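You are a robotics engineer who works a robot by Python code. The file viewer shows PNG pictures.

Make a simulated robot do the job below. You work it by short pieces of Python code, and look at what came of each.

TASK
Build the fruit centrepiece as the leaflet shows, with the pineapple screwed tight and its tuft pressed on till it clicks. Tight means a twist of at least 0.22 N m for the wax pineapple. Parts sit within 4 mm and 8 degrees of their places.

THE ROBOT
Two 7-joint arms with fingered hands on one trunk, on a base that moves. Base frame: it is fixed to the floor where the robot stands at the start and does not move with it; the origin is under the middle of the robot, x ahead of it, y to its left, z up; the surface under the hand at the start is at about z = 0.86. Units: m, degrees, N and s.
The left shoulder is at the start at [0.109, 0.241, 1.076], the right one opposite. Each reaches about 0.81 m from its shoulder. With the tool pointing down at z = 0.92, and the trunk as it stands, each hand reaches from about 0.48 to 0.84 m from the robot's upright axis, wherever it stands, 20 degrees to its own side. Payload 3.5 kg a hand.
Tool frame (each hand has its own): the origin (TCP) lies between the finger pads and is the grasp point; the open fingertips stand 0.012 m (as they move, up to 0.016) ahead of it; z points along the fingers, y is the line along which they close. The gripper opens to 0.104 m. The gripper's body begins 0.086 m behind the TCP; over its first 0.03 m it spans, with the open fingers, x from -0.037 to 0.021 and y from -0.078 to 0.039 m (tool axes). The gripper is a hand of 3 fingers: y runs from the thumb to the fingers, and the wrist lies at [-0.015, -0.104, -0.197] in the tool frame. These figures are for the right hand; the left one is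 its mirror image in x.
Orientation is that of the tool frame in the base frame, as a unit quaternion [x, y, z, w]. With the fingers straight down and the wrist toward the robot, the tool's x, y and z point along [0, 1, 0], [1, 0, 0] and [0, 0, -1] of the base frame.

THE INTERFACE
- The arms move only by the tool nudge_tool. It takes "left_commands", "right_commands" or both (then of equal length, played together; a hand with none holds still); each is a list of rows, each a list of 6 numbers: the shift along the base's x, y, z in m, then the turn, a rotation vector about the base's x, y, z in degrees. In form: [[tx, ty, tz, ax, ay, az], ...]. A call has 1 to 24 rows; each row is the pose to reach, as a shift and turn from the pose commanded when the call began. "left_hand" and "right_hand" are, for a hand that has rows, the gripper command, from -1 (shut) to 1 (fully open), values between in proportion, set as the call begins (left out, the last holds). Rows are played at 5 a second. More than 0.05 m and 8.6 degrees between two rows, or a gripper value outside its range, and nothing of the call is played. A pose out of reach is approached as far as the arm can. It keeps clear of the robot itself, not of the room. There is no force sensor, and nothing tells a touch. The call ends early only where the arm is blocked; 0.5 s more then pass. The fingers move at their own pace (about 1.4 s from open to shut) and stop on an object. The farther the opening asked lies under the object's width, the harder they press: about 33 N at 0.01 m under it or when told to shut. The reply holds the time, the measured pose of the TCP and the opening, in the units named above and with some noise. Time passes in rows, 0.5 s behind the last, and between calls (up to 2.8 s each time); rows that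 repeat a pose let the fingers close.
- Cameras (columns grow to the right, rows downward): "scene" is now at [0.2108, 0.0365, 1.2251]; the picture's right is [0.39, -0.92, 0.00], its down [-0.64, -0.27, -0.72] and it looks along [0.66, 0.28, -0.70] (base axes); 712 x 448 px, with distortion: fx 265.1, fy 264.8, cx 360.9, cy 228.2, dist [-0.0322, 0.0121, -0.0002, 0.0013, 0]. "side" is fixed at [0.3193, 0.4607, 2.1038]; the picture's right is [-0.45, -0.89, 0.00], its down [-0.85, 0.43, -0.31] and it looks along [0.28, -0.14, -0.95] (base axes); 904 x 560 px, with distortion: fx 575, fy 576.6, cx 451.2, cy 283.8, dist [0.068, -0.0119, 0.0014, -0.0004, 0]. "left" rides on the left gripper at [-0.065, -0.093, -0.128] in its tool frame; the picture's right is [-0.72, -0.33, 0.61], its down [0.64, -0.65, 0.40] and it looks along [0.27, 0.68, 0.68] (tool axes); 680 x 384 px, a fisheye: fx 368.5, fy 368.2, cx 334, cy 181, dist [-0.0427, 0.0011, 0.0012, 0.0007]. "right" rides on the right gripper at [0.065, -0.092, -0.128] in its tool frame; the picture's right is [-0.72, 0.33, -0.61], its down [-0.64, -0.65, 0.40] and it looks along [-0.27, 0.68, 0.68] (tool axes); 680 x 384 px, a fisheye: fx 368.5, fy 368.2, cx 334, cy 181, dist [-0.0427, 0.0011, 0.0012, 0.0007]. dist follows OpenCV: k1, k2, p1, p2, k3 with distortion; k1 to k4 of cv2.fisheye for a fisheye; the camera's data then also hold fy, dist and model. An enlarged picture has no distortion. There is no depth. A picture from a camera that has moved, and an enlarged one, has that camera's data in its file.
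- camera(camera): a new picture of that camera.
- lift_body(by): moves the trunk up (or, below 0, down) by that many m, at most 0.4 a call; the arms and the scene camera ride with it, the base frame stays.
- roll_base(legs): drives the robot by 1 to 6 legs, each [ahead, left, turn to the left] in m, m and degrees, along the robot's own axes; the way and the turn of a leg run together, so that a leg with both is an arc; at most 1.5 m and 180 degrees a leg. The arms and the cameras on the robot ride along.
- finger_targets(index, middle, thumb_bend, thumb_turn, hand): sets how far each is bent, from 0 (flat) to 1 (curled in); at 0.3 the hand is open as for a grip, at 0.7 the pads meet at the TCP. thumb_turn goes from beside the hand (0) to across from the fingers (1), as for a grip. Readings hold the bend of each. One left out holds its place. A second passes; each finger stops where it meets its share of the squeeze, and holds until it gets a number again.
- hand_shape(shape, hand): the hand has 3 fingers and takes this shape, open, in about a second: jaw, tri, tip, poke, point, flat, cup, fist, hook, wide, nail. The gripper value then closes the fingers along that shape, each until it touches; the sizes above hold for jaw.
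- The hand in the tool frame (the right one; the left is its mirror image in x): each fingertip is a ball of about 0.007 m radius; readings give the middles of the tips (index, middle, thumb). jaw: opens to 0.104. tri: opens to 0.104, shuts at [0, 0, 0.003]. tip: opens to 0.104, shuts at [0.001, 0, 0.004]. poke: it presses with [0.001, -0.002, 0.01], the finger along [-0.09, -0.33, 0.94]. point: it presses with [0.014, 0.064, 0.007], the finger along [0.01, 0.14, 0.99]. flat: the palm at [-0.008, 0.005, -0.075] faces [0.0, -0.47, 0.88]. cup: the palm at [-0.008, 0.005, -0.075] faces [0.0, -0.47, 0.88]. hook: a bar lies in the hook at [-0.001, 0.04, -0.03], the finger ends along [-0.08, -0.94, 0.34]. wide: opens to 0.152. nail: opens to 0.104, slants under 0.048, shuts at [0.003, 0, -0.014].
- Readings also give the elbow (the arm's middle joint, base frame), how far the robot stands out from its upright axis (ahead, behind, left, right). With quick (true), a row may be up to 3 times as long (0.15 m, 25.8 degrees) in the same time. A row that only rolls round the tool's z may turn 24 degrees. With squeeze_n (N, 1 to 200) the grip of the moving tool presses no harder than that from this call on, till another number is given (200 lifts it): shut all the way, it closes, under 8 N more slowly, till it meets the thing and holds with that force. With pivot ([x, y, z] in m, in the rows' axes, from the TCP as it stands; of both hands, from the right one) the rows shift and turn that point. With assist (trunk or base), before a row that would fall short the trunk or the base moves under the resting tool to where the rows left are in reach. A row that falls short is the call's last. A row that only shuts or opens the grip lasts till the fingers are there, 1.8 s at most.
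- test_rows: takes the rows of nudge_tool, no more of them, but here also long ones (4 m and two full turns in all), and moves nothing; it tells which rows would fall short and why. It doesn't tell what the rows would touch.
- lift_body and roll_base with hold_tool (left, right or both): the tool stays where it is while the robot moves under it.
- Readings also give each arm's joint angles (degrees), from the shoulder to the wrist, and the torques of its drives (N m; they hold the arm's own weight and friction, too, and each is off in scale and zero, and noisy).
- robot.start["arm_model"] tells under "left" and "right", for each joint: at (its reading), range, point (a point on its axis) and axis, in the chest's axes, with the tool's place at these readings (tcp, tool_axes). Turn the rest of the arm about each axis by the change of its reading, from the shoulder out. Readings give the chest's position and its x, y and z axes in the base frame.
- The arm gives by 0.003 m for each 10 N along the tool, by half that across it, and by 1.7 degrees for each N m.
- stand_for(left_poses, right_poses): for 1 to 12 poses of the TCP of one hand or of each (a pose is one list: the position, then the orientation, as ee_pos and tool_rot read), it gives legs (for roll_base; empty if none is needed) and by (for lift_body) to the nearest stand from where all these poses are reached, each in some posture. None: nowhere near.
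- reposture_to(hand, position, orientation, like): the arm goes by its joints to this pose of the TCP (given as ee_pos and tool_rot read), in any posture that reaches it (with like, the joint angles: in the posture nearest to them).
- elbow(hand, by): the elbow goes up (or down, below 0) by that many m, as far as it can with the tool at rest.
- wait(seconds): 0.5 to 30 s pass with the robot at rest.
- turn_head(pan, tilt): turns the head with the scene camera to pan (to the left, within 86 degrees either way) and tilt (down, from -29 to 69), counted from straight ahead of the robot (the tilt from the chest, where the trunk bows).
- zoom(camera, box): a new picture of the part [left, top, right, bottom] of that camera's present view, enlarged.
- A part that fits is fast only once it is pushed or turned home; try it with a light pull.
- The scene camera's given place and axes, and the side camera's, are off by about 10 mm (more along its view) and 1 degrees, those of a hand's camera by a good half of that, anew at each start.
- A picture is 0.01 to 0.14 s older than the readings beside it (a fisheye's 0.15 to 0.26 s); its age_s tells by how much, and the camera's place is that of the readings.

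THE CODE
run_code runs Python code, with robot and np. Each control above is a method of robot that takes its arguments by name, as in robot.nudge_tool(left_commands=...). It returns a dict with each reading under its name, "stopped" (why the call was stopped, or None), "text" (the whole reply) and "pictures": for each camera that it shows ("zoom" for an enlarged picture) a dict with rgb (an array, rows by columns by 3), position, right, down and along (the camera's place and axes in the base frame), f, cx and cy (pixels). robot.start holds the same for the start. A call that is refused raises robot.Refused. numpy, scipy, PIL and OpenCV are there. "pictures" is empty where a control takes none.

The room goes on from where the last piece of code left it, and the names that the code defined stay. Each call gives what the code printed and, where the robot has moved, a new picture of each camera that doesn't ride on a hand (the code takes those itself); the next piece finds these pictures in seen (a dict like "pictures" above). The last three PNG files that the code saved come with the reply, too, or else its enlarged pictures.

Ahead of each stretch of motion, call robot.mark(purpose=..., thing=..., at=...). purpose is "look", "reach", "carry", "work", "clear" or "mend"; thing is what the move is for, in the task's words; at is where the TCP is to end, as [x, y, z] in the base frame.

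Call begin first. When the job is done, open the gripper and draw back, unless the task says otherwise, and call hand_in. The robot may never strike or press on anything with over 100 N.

Request:
begin()

```text
The code runs in /workdir/runs/start0.
t: 0.0
left_ee_pos: [0.4516, 0.2422, 1.2]
left_tool_rot: [0.708, 0.707, -0.001, -0.001]
left_grip_width: 0.1038
left_shape: jaw
left_bend: [0.3, 0.3, 0.3, 0.97]
left_fingertips: [[-0.0061, 0.0581, 0.0031], [0.0113, 0.0594, 0.004], [-0.0004, -0.0583, 0.0018]]
left_joint angles: [136.0, 48.5, -60.9, 104.6, 92.9, -115.2, 55.8]
left_joint torques: [11.67, -2.71, 4.56, -2.64, -0.41, 0.48, 0.13]
left_elbow: [0.287, 0.4481, 1.2014]
right_ee_pos: [0.5307, -0.2013, 1.159]
right_tool_rot: [0.707, 0.707, 0.0, 0.0]
right_grip_width: 0.1036
right_shape: jaw
right_bend: [0.3, 0.3, 0.3, 0.97]
right_fingertips: [[0.0063, 0.0579, 0.0037], [-0.0107, 0.0592, 0.0045], [0.0007, -0.0588, 0.0022]]
right_joint angles: [119.7, 36.8, -52.7, 98.3, 74.8, -115.2, 52.4]
right_joint torques: [13.29, -1.21, 3.65, -1.3, -0.5, 0.67, 0.07]
right_elbow: [0.3517, -0.3996, 1.1581]
trunk travel left (down, up): [-0.175, 0.579]
robot x, y, heading: [-0.0004, -0.0042, 0.2]
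stands out: [0.606, 0.24, 0.525, 0.48]
chest position: [0.0886, 0.0008, 1.0808]
chest axes: [[0.9685, 0.0, -0.2489], [0.0, 1.0, 0.0], [0.2489, 0.0, 0.9685]]
head pan, tilt: [23.1, 44.1]
at 0 s; pictures: scene, side
```

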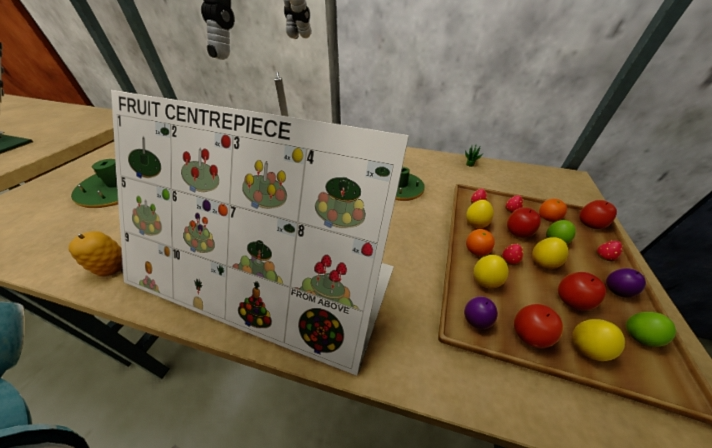

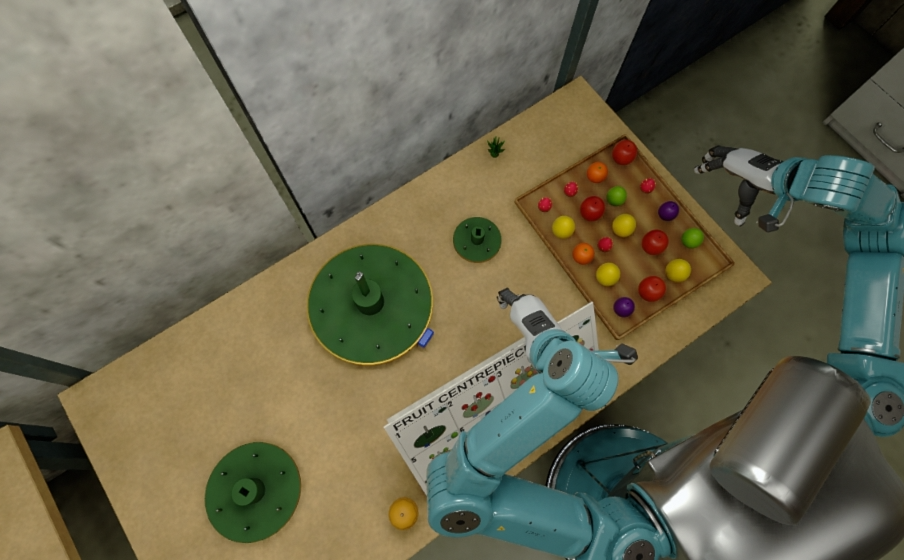

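```python
from PIL import Image
import cv2, json
print(robot.start.keys())
for k,v in robot.start['pictures'].items():
    print(k,{a:b for a,b in v.items() if a!='rgb'})
print(robot.start['arm_model'])
def zoom(cam,box,name):
    r=robot.zoom(camera=cam,box=box)
    p=r['pictures']['zoom']
    Image.fromarray(p['rgb']).save(name)
    return p
z1=zoom('scene',[100,80,270,220],'z1.png')
z2=zoom('scene',[240,110,410,250],'z2.png')
z3=zoom('scene',[100,190,270,330],'z3.png')
print(z1['rgb'].shape)
```

```text
dict_keys(['stopped', 'text', 't', 'left_ee_pos', 'left_tool_rot', 'left_grip_width', 'left_shape', 'left_bend', 'left_fingertips', 'left_joint angles', 'left_joint torques', 'left_elbow', 'right_ee_pos', 'right_tool_rot', 'right_grip_width', 'right_shape', 'right_bend', 'right_fingertips', 'right_joint angles', 'right_joint torques', 'right_elbow', 'trunk travel left (down, up)', 'robot x, y, heading', 'stands out', 'chest position', 'chest axes', 'head pan, tilt', 'pictures', 'arm_model'])
scene {'position': array([0.2108, 0.0365, 1.2251]), 'right': array([ 0.3928, -0.9196,  0.    ]), 'down': array([-0.6398, -0.2733, -0.7183]), 'along': array([ 0.6606,  0.2821, -0.6957]), 'f': 265.1, 'cx': 360.9, 'cy': 228.2, 'fy': 264.8, 'dist': array([-0.0322,  0.0121, -0.0002,  0.0013,  0.    ]), 'model': 'radial', 'age_s': 0.041}
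right {'position': array([ 0.4355, -0.138 ,  1.2846]), 'right': array([ 0.3273, -0.7187,  0.6134]), 'down': array([-0.6513, -0.6419, -0.4046]), 'along': array([ 0.6846, -0.2671, -0.6783]), 'f': 368.5, 'cx': 334.0, 'cy': 181.0, 'fy': 368.2, 'dist': array([-0.0427,  0.0011,  0.0012,  0.0007]), 'model': 'fisheye', 'age_s': 0.241}
left {'position': array([0.3586, 0.1775, 1.329 ]), 'right': array([-0.3265, -0.7193, -0.6132]), 'down': array([-0.6534,  0.6406, -0.4034]), 'along': array([ 0.6829,  0.269 , -0.6791]), 'f': 368.5, 'cx': 334.0, 'cy': 181.0, 'fy': 368.2, 'dist': array([-0.0427,  0.0011,  0.0012,  0.0007]), 'model': 'fisheye', 'age_s': 0.21}
side {'position': array([0.3193, 0.4607, 2.1038]), 'right': array([-0.4485, -0.8938,  0.    ]), 'down': array([-0.8496,  0.4263, -0.3106]), 'along': array([ 0.2776, -0.1393, -0.9506]), 'f': 575.0, 'cx': 451.2, 'cy': 283.8, 'fy': 576.6, 'dist': array([ 0.068 , -0.0119,  0.0014, -0.0004,  0.    ]), 'model': 'radial', 'age_s': 0.041}
{'left': {'at': [135.97, 48.54, -60.88, 104.59, 92.93, -115.17, 55.83], 'range': [[-66.0, 170.0], [-23.0, 147.0], [-147.0, 147.0], [2.0, 144.0], [-164.0, 164.0], [-115.0, 115.0], [-172.0, 172.0]], 'point': [[0.02, 0.1735, 0.0], [0.02, 0.2405, 0.0], [0.0616, 0.3083, 0.0431], [0.1618, 0.4499, 0.1668], [0.1741, 0.3999, 0.245], [0.1714, 0.2582, 0.3705], [0.2144, 0.2582, 0.3361]], 'axis': [[0.0, -1.0, 0.0], [-0.719, 0.0, 0.6951], [-0.4602, -0.7494, -0.476], [0.8816, -0.3222, -0.3449], [0.0142, 0.7485, -0.663], [-0.5162, -0.5623, -0.646], [-0.7811, -0.0002, 0.6244]], 'slides': [False, False, False, False, False, False, False], 'tcp': [0.3215, 0.2431, 0.2053], 'tool_axes': [[-0.0007, 1.0, -0.0005], [0.9688, 0.0008, 0.248], [0.248, -0.0003, -0.9688]]}, 'right': {'at': [119.68, 36.78, -52.75, 98.34, 74.81, -115.16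, 52.44], 'range': [[-66.0, 170.0], [-23.0, 147.0], [-147.0, 147.0], [2.0, 144.0], [-164.0, 164.0], [-115.0, 115.0], [-172.0, 172.0]], 'point': [[0.02, -0.1735, 0.0], [0.02, -0.2405, 0.0], [0.083, -0.2947, 0.0359], [0.2332, -0.4028, 0.1415], [0.2545, -0.3532, 0.218], [0.2568, -0.2174, 0.3498], [0.2998, -0.2174, 0.3155]], 'axis': [[0.0, -1.0, 0.0], [0.4951, 0.0, -0.8688], [0.6959, -0.5988, 0.3965], [-0.709, -0.4848, 0.5121], [0.0123, 0.7176, 0.6963], [0.4946, -0.6096, 0.6195], [0.7813, -0.0003, -0.6241]], 'slides': [False, False, False, False, False, False, False], 'tcp': [0.407, -0.2024, 0.1847], 'tool_axes': [[0.0002, 1.0, -0.0002], [0.9687, -0.0002, 0.2484], [0.2484, -0.0003, -0.9687]]}}
(449, 712, 3)
at 0 s; pictures: z1.png, z2.png, z3.png
```

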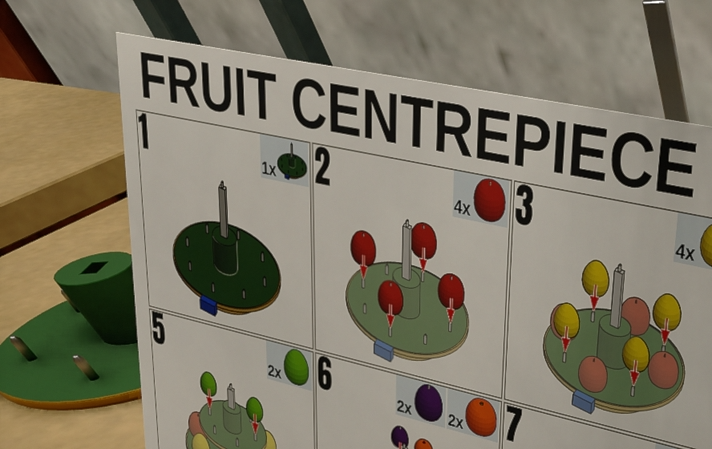

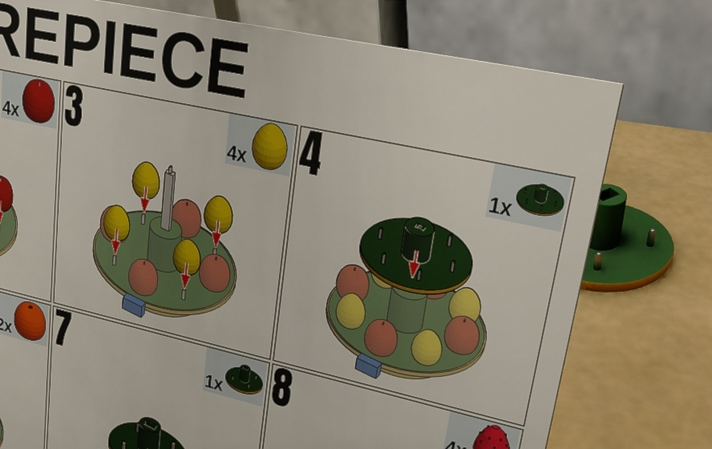

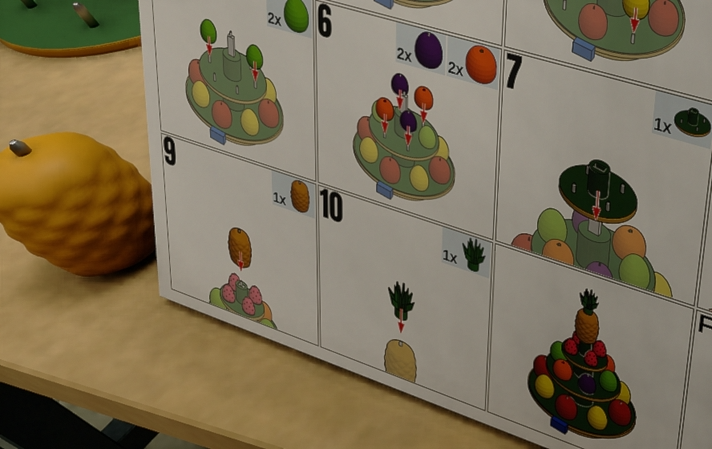

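```python
z1=zoom('scene',[115,115,235,190],'z1.png')
z2=zoom('scene',[115,175,235,260],'z2.png')
z3=zoom('scene',[270,280,380,365],'z3.png')
```

```text
at 0 s; pictures: z1.png, z2.png, z3.png
```

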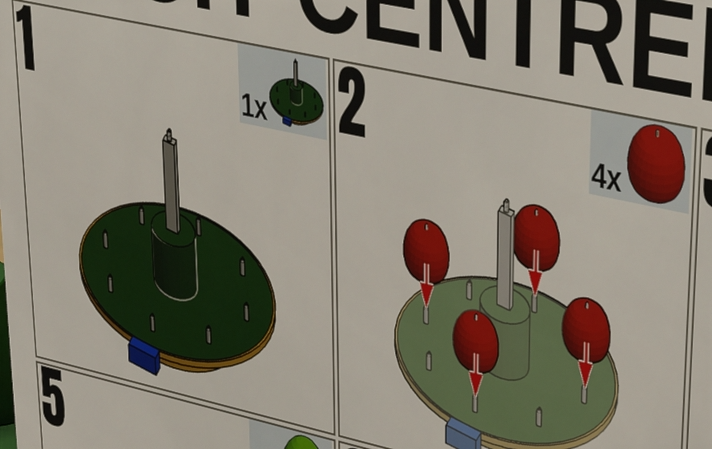

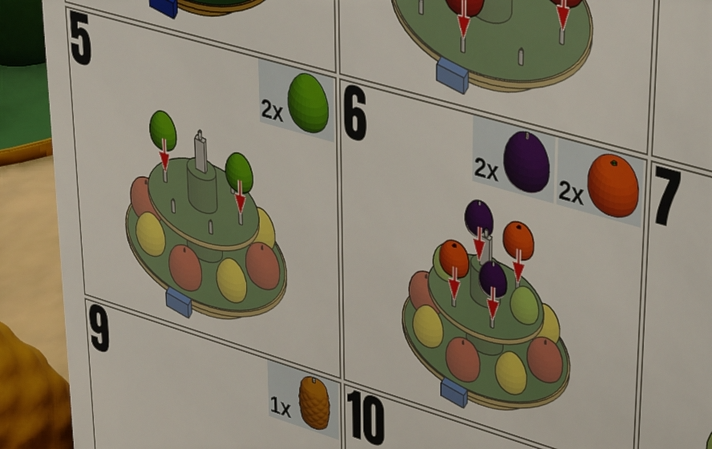

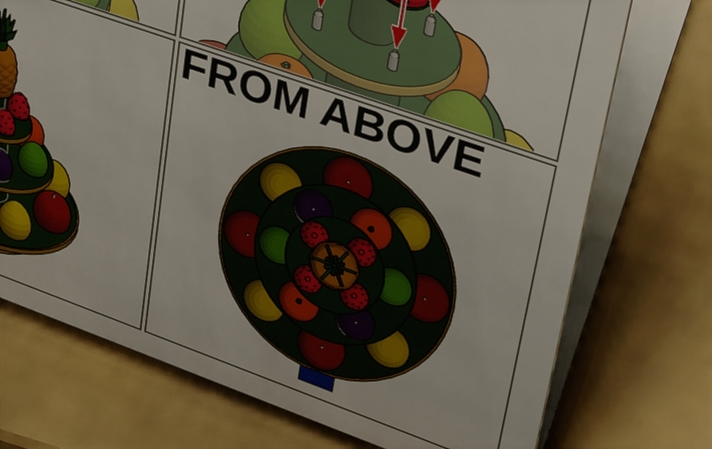

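```python
z1=zoom('scene',[225,140,345,220],'z1.png')
z2=zoom('scene',[225,210,385,310],'z2.png')
z3=zoom('scene',[205,265,315,340],'z3.png')
```

```text
at 0 s; pictures: z1.png, z2.png, z3.png
```

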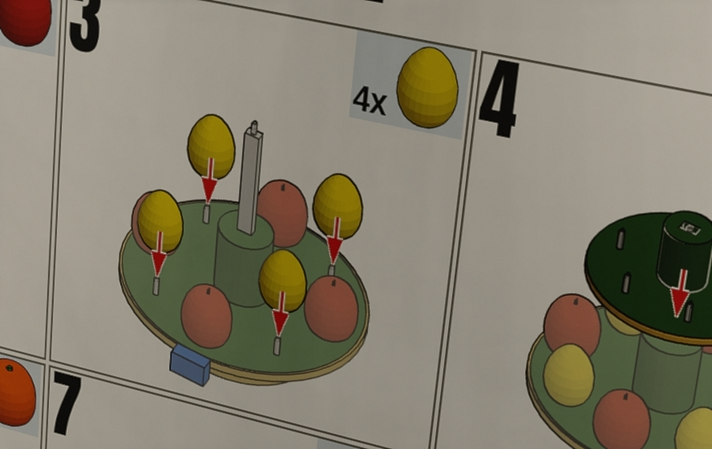

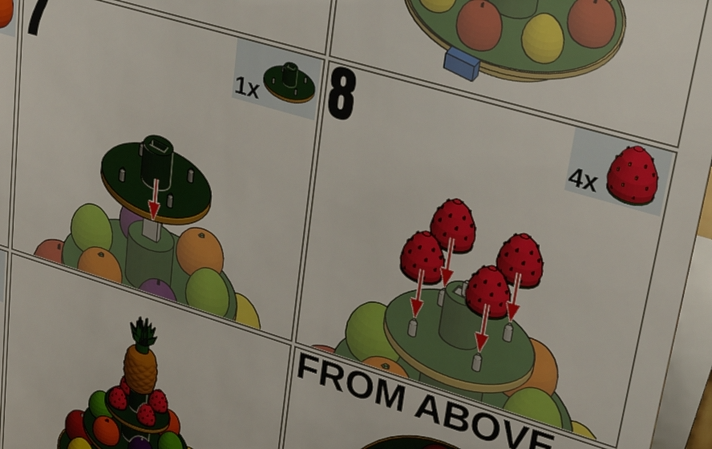

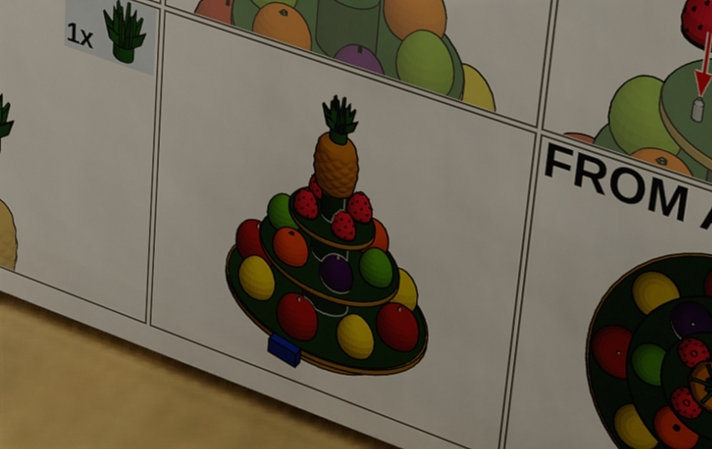

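```python
z1=zoom('side',[270,230,470,375],'z1.png')
z2=zoom('side',[440,115,760,345],'z2.png')
z3=zoom('side',[190,420,440,560],'z3.png')
```

```text
at 0 s; pictures: z1.png, z2.png, z3.png
```

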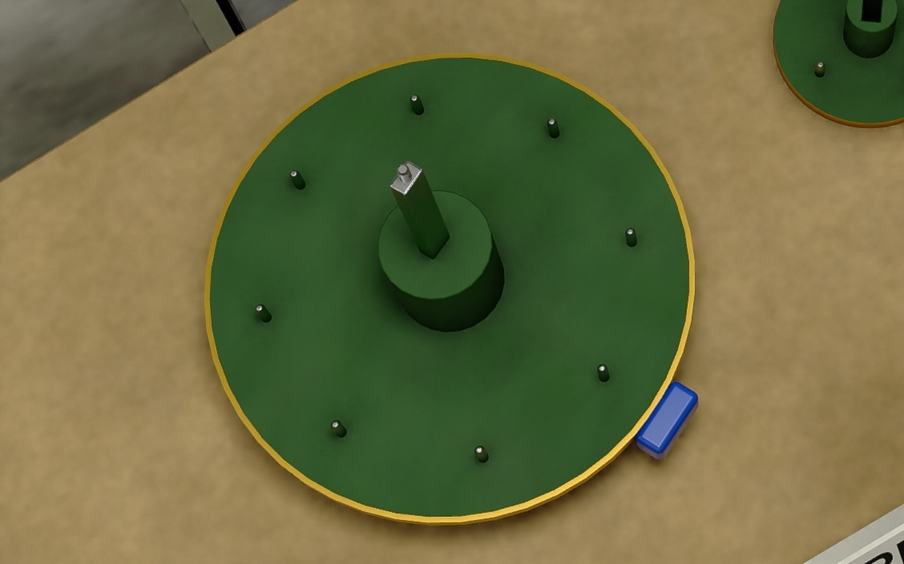

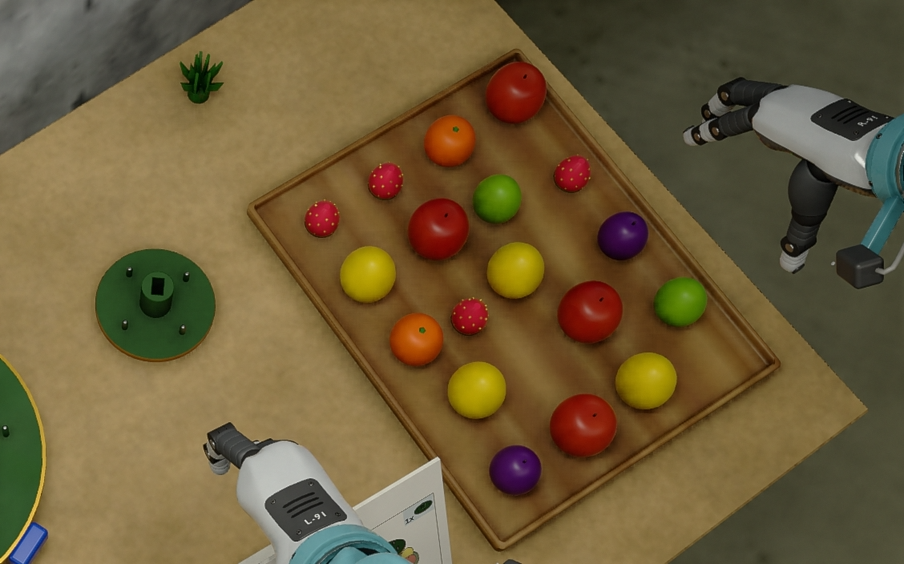

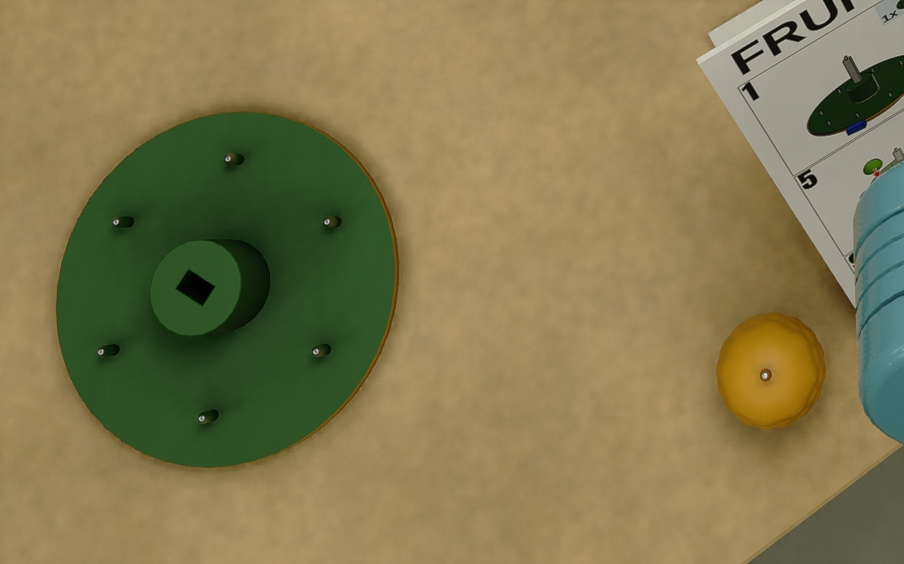

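```python
from scipy.spatial.transform import Rotation as Rot
def cam(name,save=None):
    r=robot.camera(camera=name); p=r['pictures'][name]
    if save: Image.fromarray(p['rgb']).save(save)
    return p
pl=cam('left','l.png'); pr=cam('right','r.png')
print({a:b for a,b in z1.items() if a!='rgb'})
S0=robot.start['pictures']
```

```text
{'position': array([0.3193, 0.4607, 2.1038]), 'right': array([-0.4485, -0.8938,  0.    ]), 'down': array([-0.8496,  0.4263, -0.3106]), 'along': array([ 0.2776, -0.1393, -0.9506]), 'f': 2246.9, 'cx': 766.6, 'cy': 209.5, 'age_s': 0.041}
at 0 s; pictures: l.png, r.png
```

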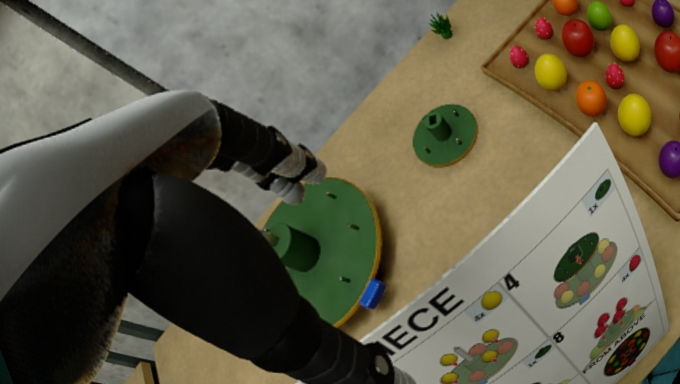

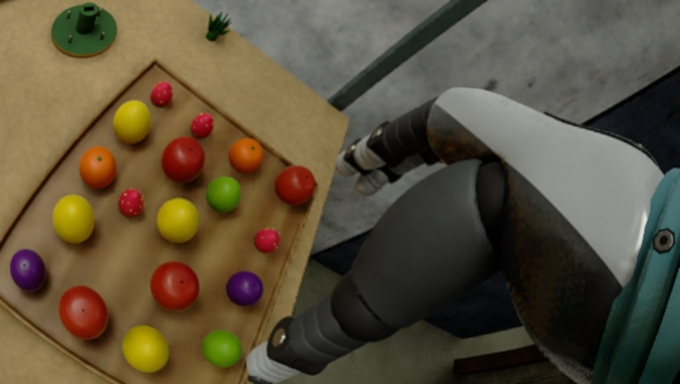

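```python
def ray(p,uv):
    uv=np.atleast_2d(np.array(uv,float))
    fy=p.get('fy',p['f'])
    K=np.array([[p['f'],0,p['cx']],[0,fy,p['cy']],[0,0,1]])
    if 'dist' in p and p.get('model')=='fisheye':
        n=cv2.fisheye.undistortPoints(uv.reshape(-1,1,2),K,np.array(p['dist'],float)).reshape(-1,2)
    elif 'dist' in p:
        n=cv2.undistortPointsIter(uv.reshape(-1,1,2),K,np.array(p['dist'],float),None,None,(3,100,1e-10)).reshape(-1,2)
    else:
        n=(uv-[p['cx'],p['cy']])/[p['f'],fy]
    R=np.stack([p['right'],p['down'],p['along']],1)
    d=np.c_[n,np.ones(len(n))]@R.T
    d/=np.linalg.norm(d,axis=1)[:,None]
    return d if len(d)>1 else d[0]
def proj(p,X):
    X=np.atleast_2d(np.array(X,float))
    R=np.stack([p['right'],p['down'],p['along']],1)
    c=(X-p['position'])@np.linalg.inv(R).T
    fy=p.get('fy',p['f'])
    K=np.array([[p['f'],0,p['cx']],[0,fy,p['cy']],[0,0,1]])
    if 'dist' in p and p.get('model')=='fisheye':
        uv=cv2.fisheye.projectPoints(c.reshape(-1,1,3),np.zeros(3),np.zeros(3),K,np.array(p['dist'],float))[0].reshape(-1,2)
    elif 'dist' in p:
        uv=cv2.projectPoints(c,np.zeros(3),np.zeros(3),K,np.array(p['dist'],float))[0].reshape(-1,2)
    else:
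        uv=c[:,:2]/c[:,2:]*[p['f'],fy]+[p['cx'],p['cy']]
    return uv if len(uv)>1 else uv[0]
def onz(p,uv,z):
    d=np.atleast_2d(ray(p,uv)); o=p['position']
    X=o+d*((z-o[2])/d[:,2])[:,None]
    return X if len(X)>1 else X[0]
def tri(obs):
    A=np.zeros((3,3));b=np.zeros(3)
    for p,uv in obs:
        d=ray(p,uv);M=np.eye(3)-np.outer(d,d);A+=M;b+=M@p['position']
    X=np.linalg.solve(A,b)
    res=[np.linalg.norm(np.cross(ray(p,uv),X-p['position'])) for p,uv in obs]
    return X,np.round(res,4)
np.set_printoptions(precision=4,suppress=True,linewidth=160)
sc,sd=S0['scene'],S0['side']
fr={'A1':((624,152),(598,214),(296,185),None),'O1':((597,172),(553,209),(246,155),None),'S1':((571,188),(514,203),(202,125),(543,28)),
'S2':((545,204),(479,197),(161,95),(519,56)),'L1':((563,227),(479,213),(132,121),(550,71)),'A2':((592,208),(523,222),(183,159),(577,38)),
'G1':((616,196),(561,232),(223,193),(599,15)),'S3':((648,185),(610,251),(266,240),None),'P1':((668,210),(626,282),(244,288),(663,12)),
'L2':((624,225),(550,253),(177,220),(624,43)),'S4':((605,244),(512,253),(131,203),(614,75)),'O2':((583,253),(480,242),(98,167),(591,98)),
'L3':((608,274),(490,271),(73,218),(633,115)),'A3':((655,242),(582,291),(174,285),None),'G2':((693,237),(651,329),(222,349),None),
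'L4':((678,270),(598,340),(146,349),None),'A4':((652,288),(538,326),(83,312),None),'P2':((624,307),(481,313),(28,270),None)}
for k,v in fr.items():
    obs=[(p,u) for p,u in zip([sd,sc,pr,pl],v) if u is not None]
    print(k,*tri(obs), tri(obs[1:])[0])
for n,u in dict(t1=(581,76),t2=(771,283),t3=(59,394),stand=(370,304),mid=(253,492),top=(477,239),pine=(403,513),tuft=(496,152),tab=(426,338)).items():
    print(n,onz(sd,u,0.86))
```

```text
A1 [ 0.7948 -0.2534  0.8624] [0.0047 0.0078 0.0047] [ 0.7911 -0.2539  0.8667]
O1 [ 0.777  -0.1662  0.8616] [0.0034 0.0082 0.0053] [ 0.7689 -0.1659  0.8691]
S1 [ 0.7574 -0.0914  0.8727] [0.0128 0.0069 0.0069 0.0169] [ 0.7395 -0.091   0.8884]
S2 [ 0.7499 -0.0174  0.871 ] [0.0131 0.0064 0.0077 0.0161] [ 0.7316 -0.0198  0.8874]
L1 [ 0.6765 -0.0215  0.8837] [0.0134 0.0064 0.0068 0.0165] [ 0.6627 -0.0241  0.8979]
A2 [ 0.6871 -0.1052  0.8817] [0.0133 0.0073 0.0066 0.0169] [ 0.673  -0.1049  0.8956]
G1 [ 0.6876 -0.1726  0.8816] [0.0152 0.0085 0.0061 0.019 ] [ 0.673  -0.1705  0.8959]
S3 [ 0.6941 -0.2609  0.8518] [0.0034 0.0073 0.004 ] [ 0.6868 -0.2587  0.8596]
P1 [ 0.5993 -0.2572  0.8844] [0.0166 0.0097 0.0041 0.0202] [ 0.5883 -0.2537  0.896 ]
L2 [ 0.6151 -0.1466  0.8856] [0.0142 0.0078 0.0053 0.0172] [ 0.6043 -0.1458  0.8976]
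S4 [ 0.5976 -0.0895  0.8752] [0.0146 0.0057 0.0039 0.0172] [ 0.5872 -0.0904  0.8879]
O2 [ 0.6004 -0.032   0.8771] [0.0142 0.0057 0.0064 0.0163] [ 0.5891 -0.0342  0.8906]
L3 [ 0.5303 -0.0516  0.8863] [0.0136 0.0056 0.0049 0.0152] [ 0.5226 -0.0535  0.8969]
A3 [ 0.5573 -0.1874  0.8678] [0.0044 0.0071 0.0036] [ 0.5516 -0.1864  0.8754]
G2 [ 0.5292 -0.2753  0.8602] [0.0053 0.0048 0.003 ] [ 0.5238 -0.2731  0.8673]
L4 [ 0.4754 -0.1964  0.8685] [0.0059 0.0053 0.003 ] [ 0.4707 -0.1957  0.8752]
A4 [ 0.4641 -0.119   0.8724] [0.0062 0.0065 0.0039] [ 0.4588 -0.1192  0.8799]
P2 [ 0.4557 -0.0428  0.8689] [0.0059 0.0075 0.0042] [ 0.4506 -0.0449  0.8782]
t1 [ 1.0311 -0.2668  0.86  ]
t2 [ 0.3641 -0.3616  0.86  ]
t3 [0.8343 1.1158 0.86  ]
stand [0.7218 0.4628 0.86  ]
mid [0.4696 0.8298 0.86  ]
top [0.7536 0.1754 0.86  ]
pine [0.2974 0.5791 0.86  ]
tuft [0.9363 0.0282 0.86  ]
tab [0.5954 0.3843 0.86  ]
at 0 s; pictures: none, as the robot has not moved
```

```python
z1=zoom('scene',[455,180,585,270],'z1.png')
z2=zoom('scene',[450,120,500,175],'z2.png')
z3=zoom('scene',[50,150,150,285],'z3.png')
```

```text
at 0 s; pictures: z1.png, z2.png, z3.png
```

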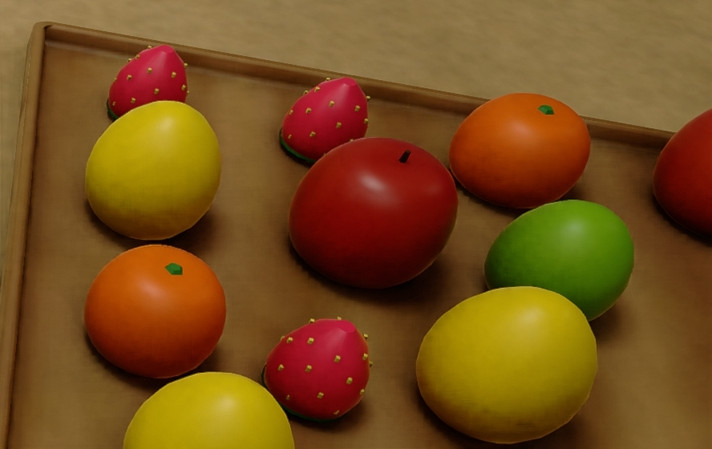

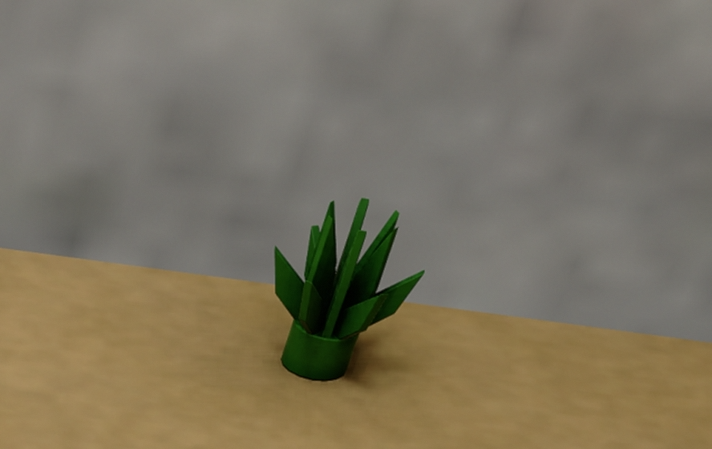

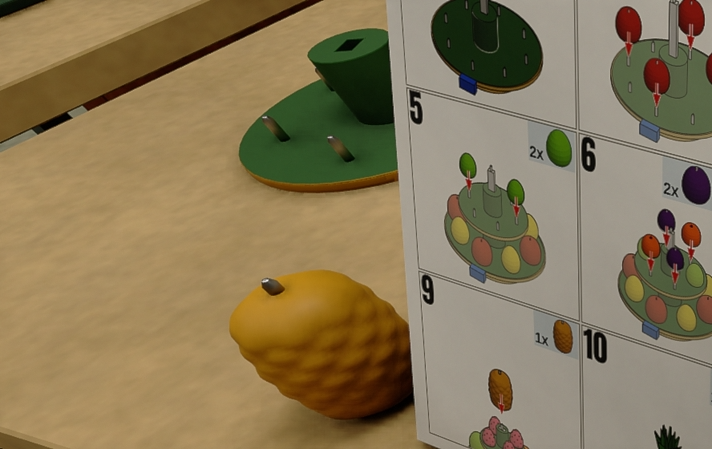

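```python
z1=zoom('scene',[250,60,310,120],'z1.png')
z2=zoom('left',[400,95,500,175],'z2.png')
z3=zoom('left',[250,170,400,330],'z3.png')
print({a:b for a,b in z3.items() if a!='rgb'})
r=robot.camera(camera='left'); print(r.keys()); print(r['text'])
```

```text
{'position': array([0.3586, 0.1775, 1.329 ]), 'right': array([-0.3265, -0.7193, -0.6132]), 'down': array([-0.6534,  0.6406, -0.4034]), 'along': array([ 0.6829,  0.269 , -0.6791]), 'f': 1441.3, 'cx': 379.4, 'cy': 43.6, 'age_s': 0.21}
dict_keys(['stopped', 'text', 'taken', 'pictures'])
taken
at 0 s; pictures: z1.png, z2.png, z3.png
```

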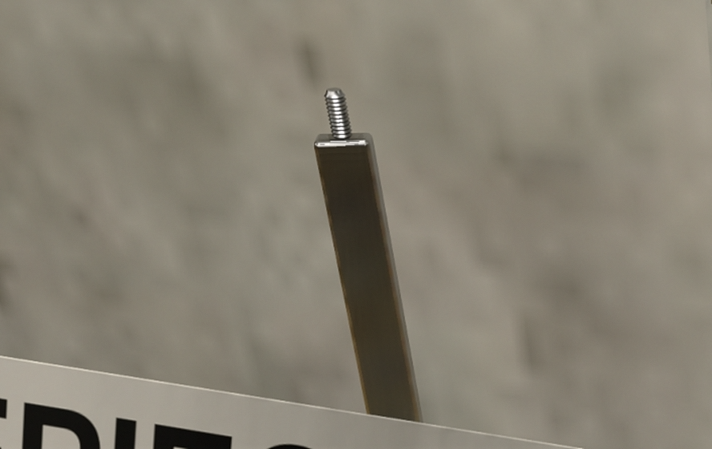

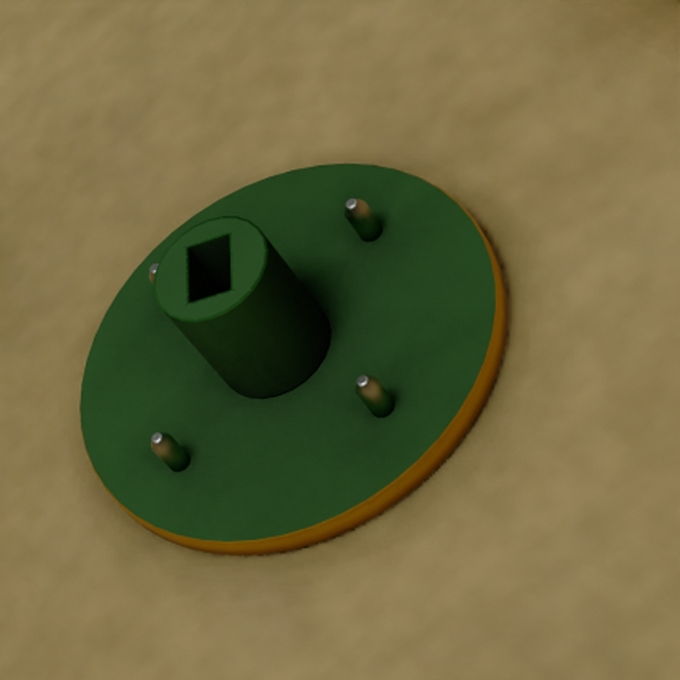

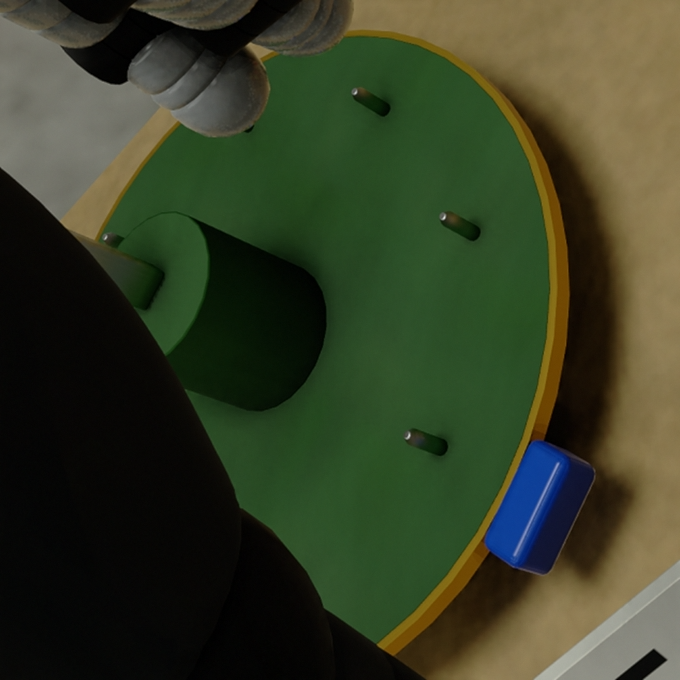

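```python
from PIL import ImageDraw
SIZE={'scene':(712,448),'side':(904,560),'left':(680,384),'right':(680,384)}
def zm(camn,box):
    W,H=SIZE[camn]
    b=[max(0,box[0]),max(0,box[1]),min(W,box[2]),min(H,box[3])]
    p=robot.zoom(camera=camn,box=[float(x) for x in b])['pictures']['zoom']; p['cam']=camn
    return p
def zat(camn,uv,mag=6):
    W,H=SIZE[camn]
    hw,hh=W/mag/2,H/mag/2
    u=min(max(uv[0],hw),W-hw); v=min(max(uv[1],hh),H-hh)
    return zm(camn,[u-hw,v-hh,u+hw,v+hh])
def patch(p,uv,half=30,s=4,label='',gamma=1.0):
    M=np.array([[s,0,s*(half-uv[0])],[0,s,s*(half-uv[1])]],float)
    im=cv2.warpAffine(p['rgb'],M,(2*half*s,2*half*s),flags=cv2.INTER_CUBIC)
    if gamma!=1: im=(255*(im/255.)**gamma).astype(np.uint8)
    I=Image.fromarray(im); d=ImageDraw.Draw(I); c=half*s
    for k in range(-half//10*10,half+1,10):
        d.line([(c+k*s,0),(c+k*s,5)],fill='cyan'); d.line([(0,c+k*s),(5,c+k*s)],fill='cyan')
    for a,b in [(-12,-5),(5,12)]:
        d.line([(c+a,c),(c+b,c)],fill='cyan'); d.line([(c,c+a),(c,c+b)],fill='cyan')
    d.text((8,8),label,fill='white')
    return I
def sheet(ims,name,cols=5):
    w,h=ims[0].size; rows=(len(ims)+cols-1)//cols
    S=Image.new('RGB',(w*cols,h*rows))
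    for i,I in enumerate(ims): S.paste(I,((i%cols)*w,(i//cols)*h))
    S.save(name)
import os,pickle
ZS={}
ZS['sd_tray1']=zm('side',[515,130,680,240]); ZS['sd_tray2']=zm('side',[560,205,740,320]); ZS['sd_top']=zm('side',[410,190,560,285])
for i,k in enumerate(['sd_tray1','sd_tray2','sd_top']): Image.fromarray(ZS[k]['rgb']).save(f'z{i+1}.png'); print(k,ZS[k]['rgb'].shape,ZS[k]['f'])
```

```text
sd_tray1 (564, 904, 3) 2966.9
sd_tray2 (564, 904, 3) 2837.0
sd_top (564, 904, 3) 3427.8
at 0 s; pictures: z1.png, z2.png, z3.png
```

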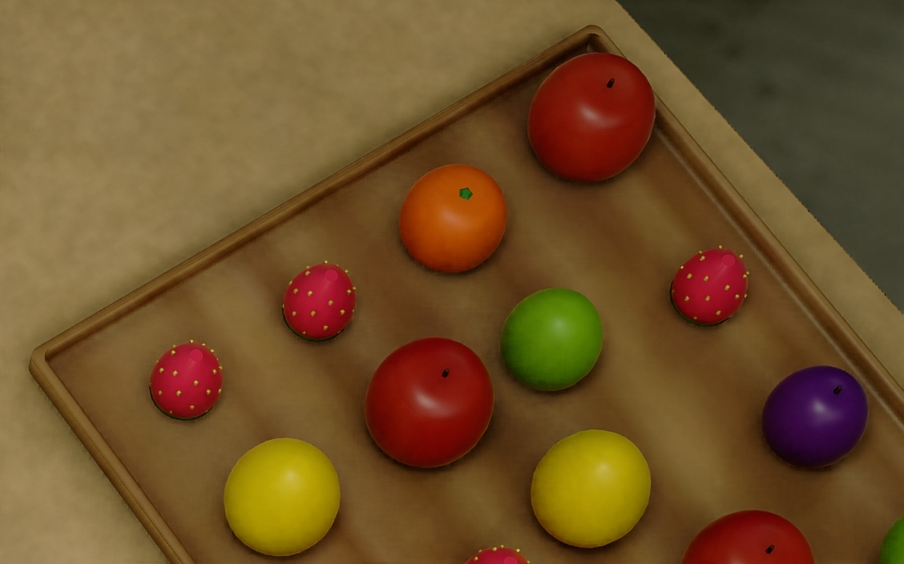

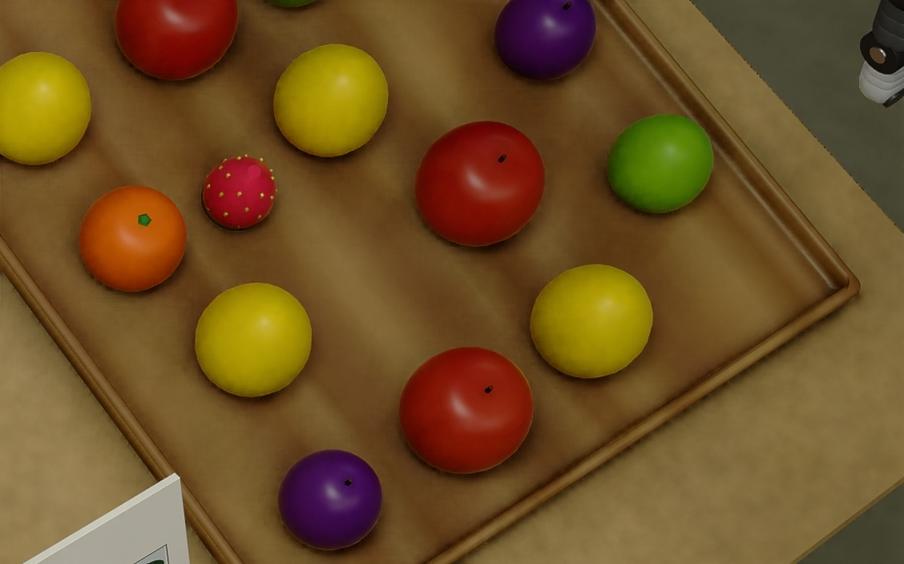

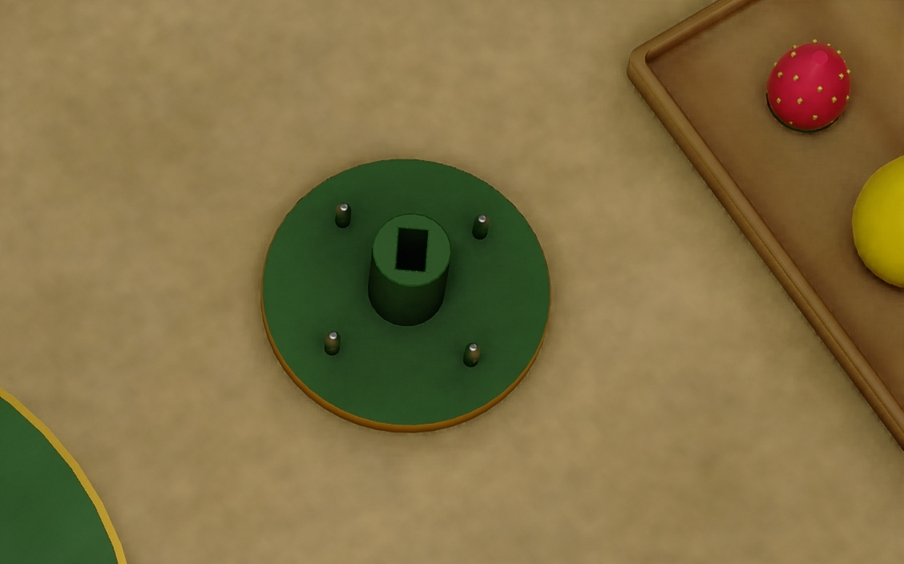

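```python
ZS['r_top']=zm('right',[40,0,130,65]); ZS['r_tray1']=zm('right',[130,50,330,215]); ZS['r_tray2']=zm('right',[10,135,220,350])
for i,k in enumerate(['r_top','r_tray1','r_tray2']): Image.fromarray(ZS[k]['rgb']).save(f'z{i+1}.png'); print(k,ZS[k]['rgb'].shape,ZS[k]['f'])
```

```text
r_top (680, 680, 3) 1143.5
r_tray1 (680, 680, 3) 1035.4
r_tray2 (680, 680, 3) 580.5
at 0 s; pictures: z1.png, z2.png, z3.png
```

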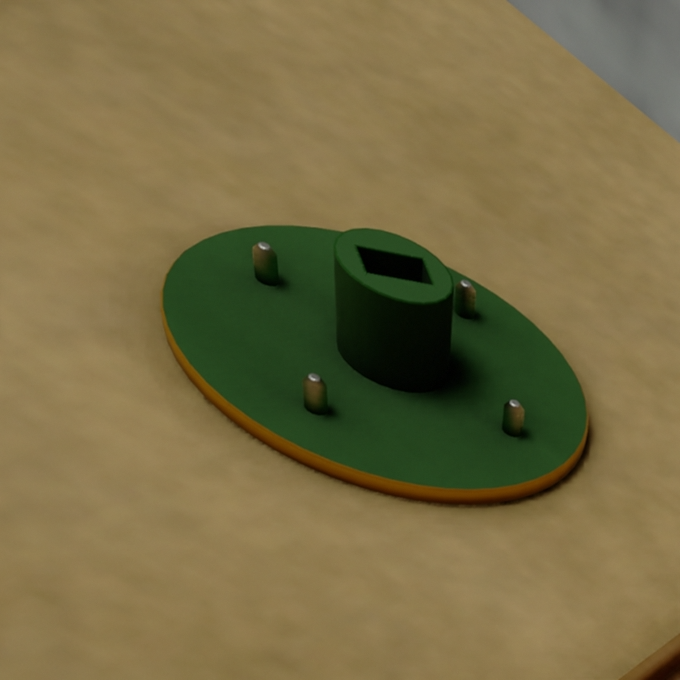

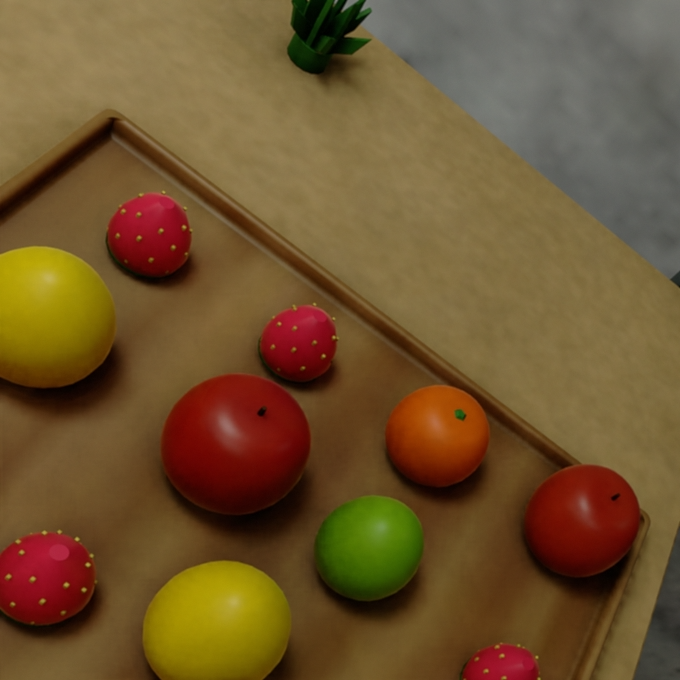

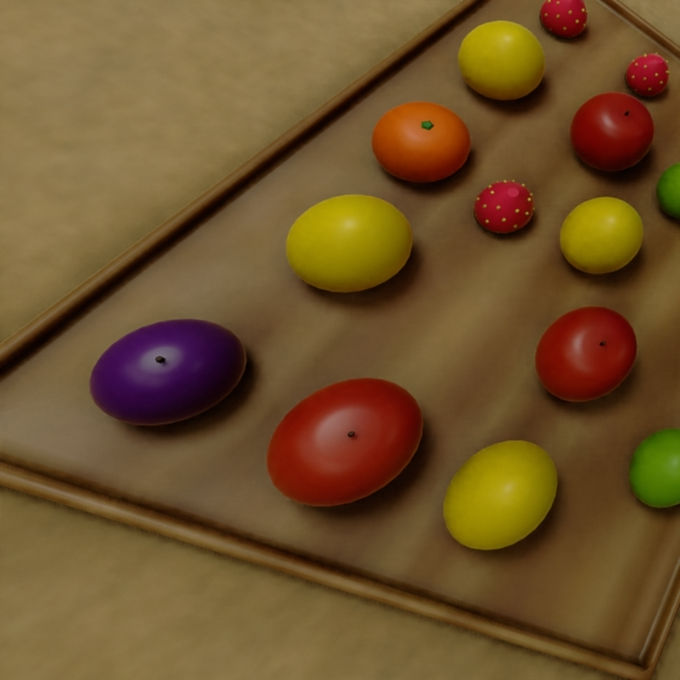

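```python
ZS['sc_tray1']=zm('scene',[450,175,630,265]); ZS['sc_tray2']=zm('scene',[435,260,640,365]); ZS['l_tray']=zm('left',[470,0,680,140])
for i,k in enumerate(['sc_tray1','sc_tray2','l_tray']): Image.fromarray(ZS[k]['rgb']).save(f'z{i+1}.png'); print(k,ZS[k]['rgb'].shape,ZS[k]['f'])
```

```text
sc_tray1 (449, 712, 3) 1023.3
sc_tray2 (449, 712, 3) 899.7
l_tray (680, 680, 3) 484.4
at 0 s; pictures: z1.png, z2.png, z3.png
```

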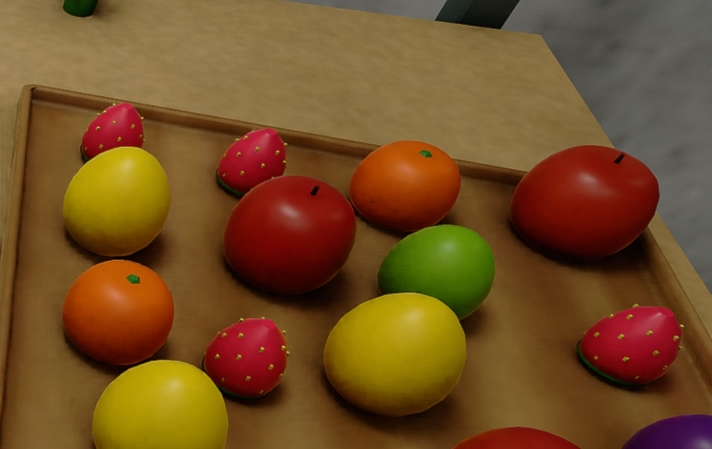

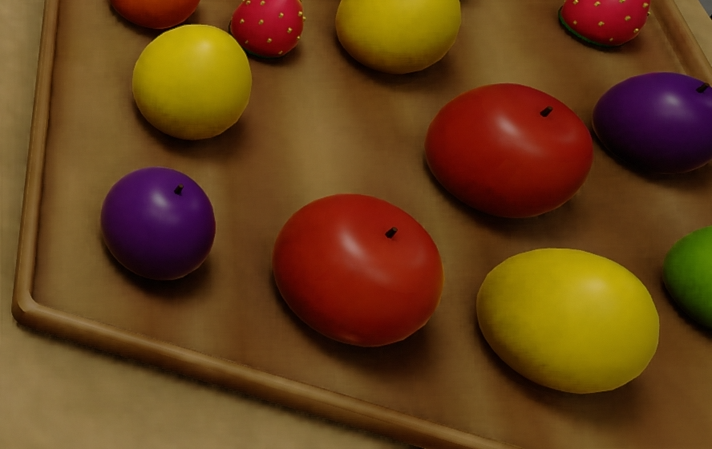

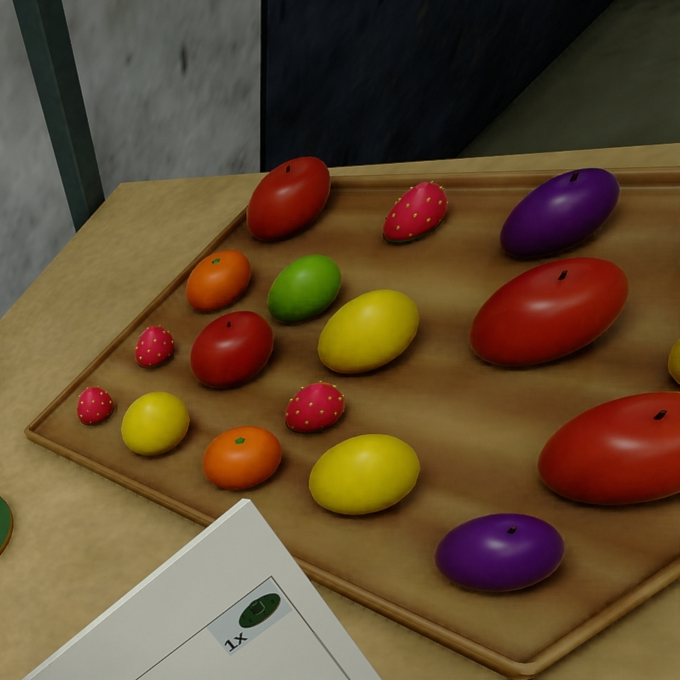

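```python
ZS['sd_stand']=zm('side',[270,230,470,375]); ZS['sd_mid']=zm('side',[190,420,440,560]); ZS['sd_tray']=zm('side',[440,115,760,345])
ZS['sc_mast']=zm('scene',[250,60,310,120]); ZS['l_top']=zm('left',[400,95,500,175]); ZS['l_stand']=zm('left',[250,170,400,330]); ZS['sc_pine']=zm('scene',[50,150,150,285])
ZS['sc_a']=zm('scene',[100,80,270,220]); ZS['sc_b']=zm('scene',[240,110,410,250]); ZS['sc_c']=zm('scene',[100,190,270,330])
ZS['sd_leaf']=zm('side',[375,280,625,470]); ZS['sc_fing']=zm('scene',[190,0,330,80]); ZS['sd_rf']=zm('side',[680,130,830,240])
for i,k in enumerate(['sd_leaf','sc_fing','sd_rf']): Image.fromarray(ZS[k]['rgb']).save(f'z{i+1}.png'); print(k,ZS[k]['rgb'].shape,ZS[k]['f'])
def Rq(q): return Rot.from_quat(q).as_matrix()
st=robot.start
for h,k in [('left','sd_leaf'),('left','sc_fing'),('right','sd_rf')]:
    T=np.array(st[h+'_ee_pos'])+np.array(st[h+'_fingertips'])@Rq(st[h+'_tool_rot']).T
    print(h,k,proj(ZS[k],T))
```

```text
sd_leaf (564, 904, 3) 1726.3
sc_fing (449, 712, 3) 1311.4
sd_rf (564, 904, 3) 2986.5
left sd_leaf [[517.3703  55.5071]
 [488.1507  67.5717]
 [614.2952 248.2052]]
left sc_fing [[550.0494  76.8257]
 [484.7709  78.383 ]
 [ 87.2133 135.1001]]
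right sd_rf [[207.708  189.0822]
 [244.2074 168.4364]
 [414.7986 447.9499]]
at 0 s; pictures: z1.png, z2.png, z3.png
```

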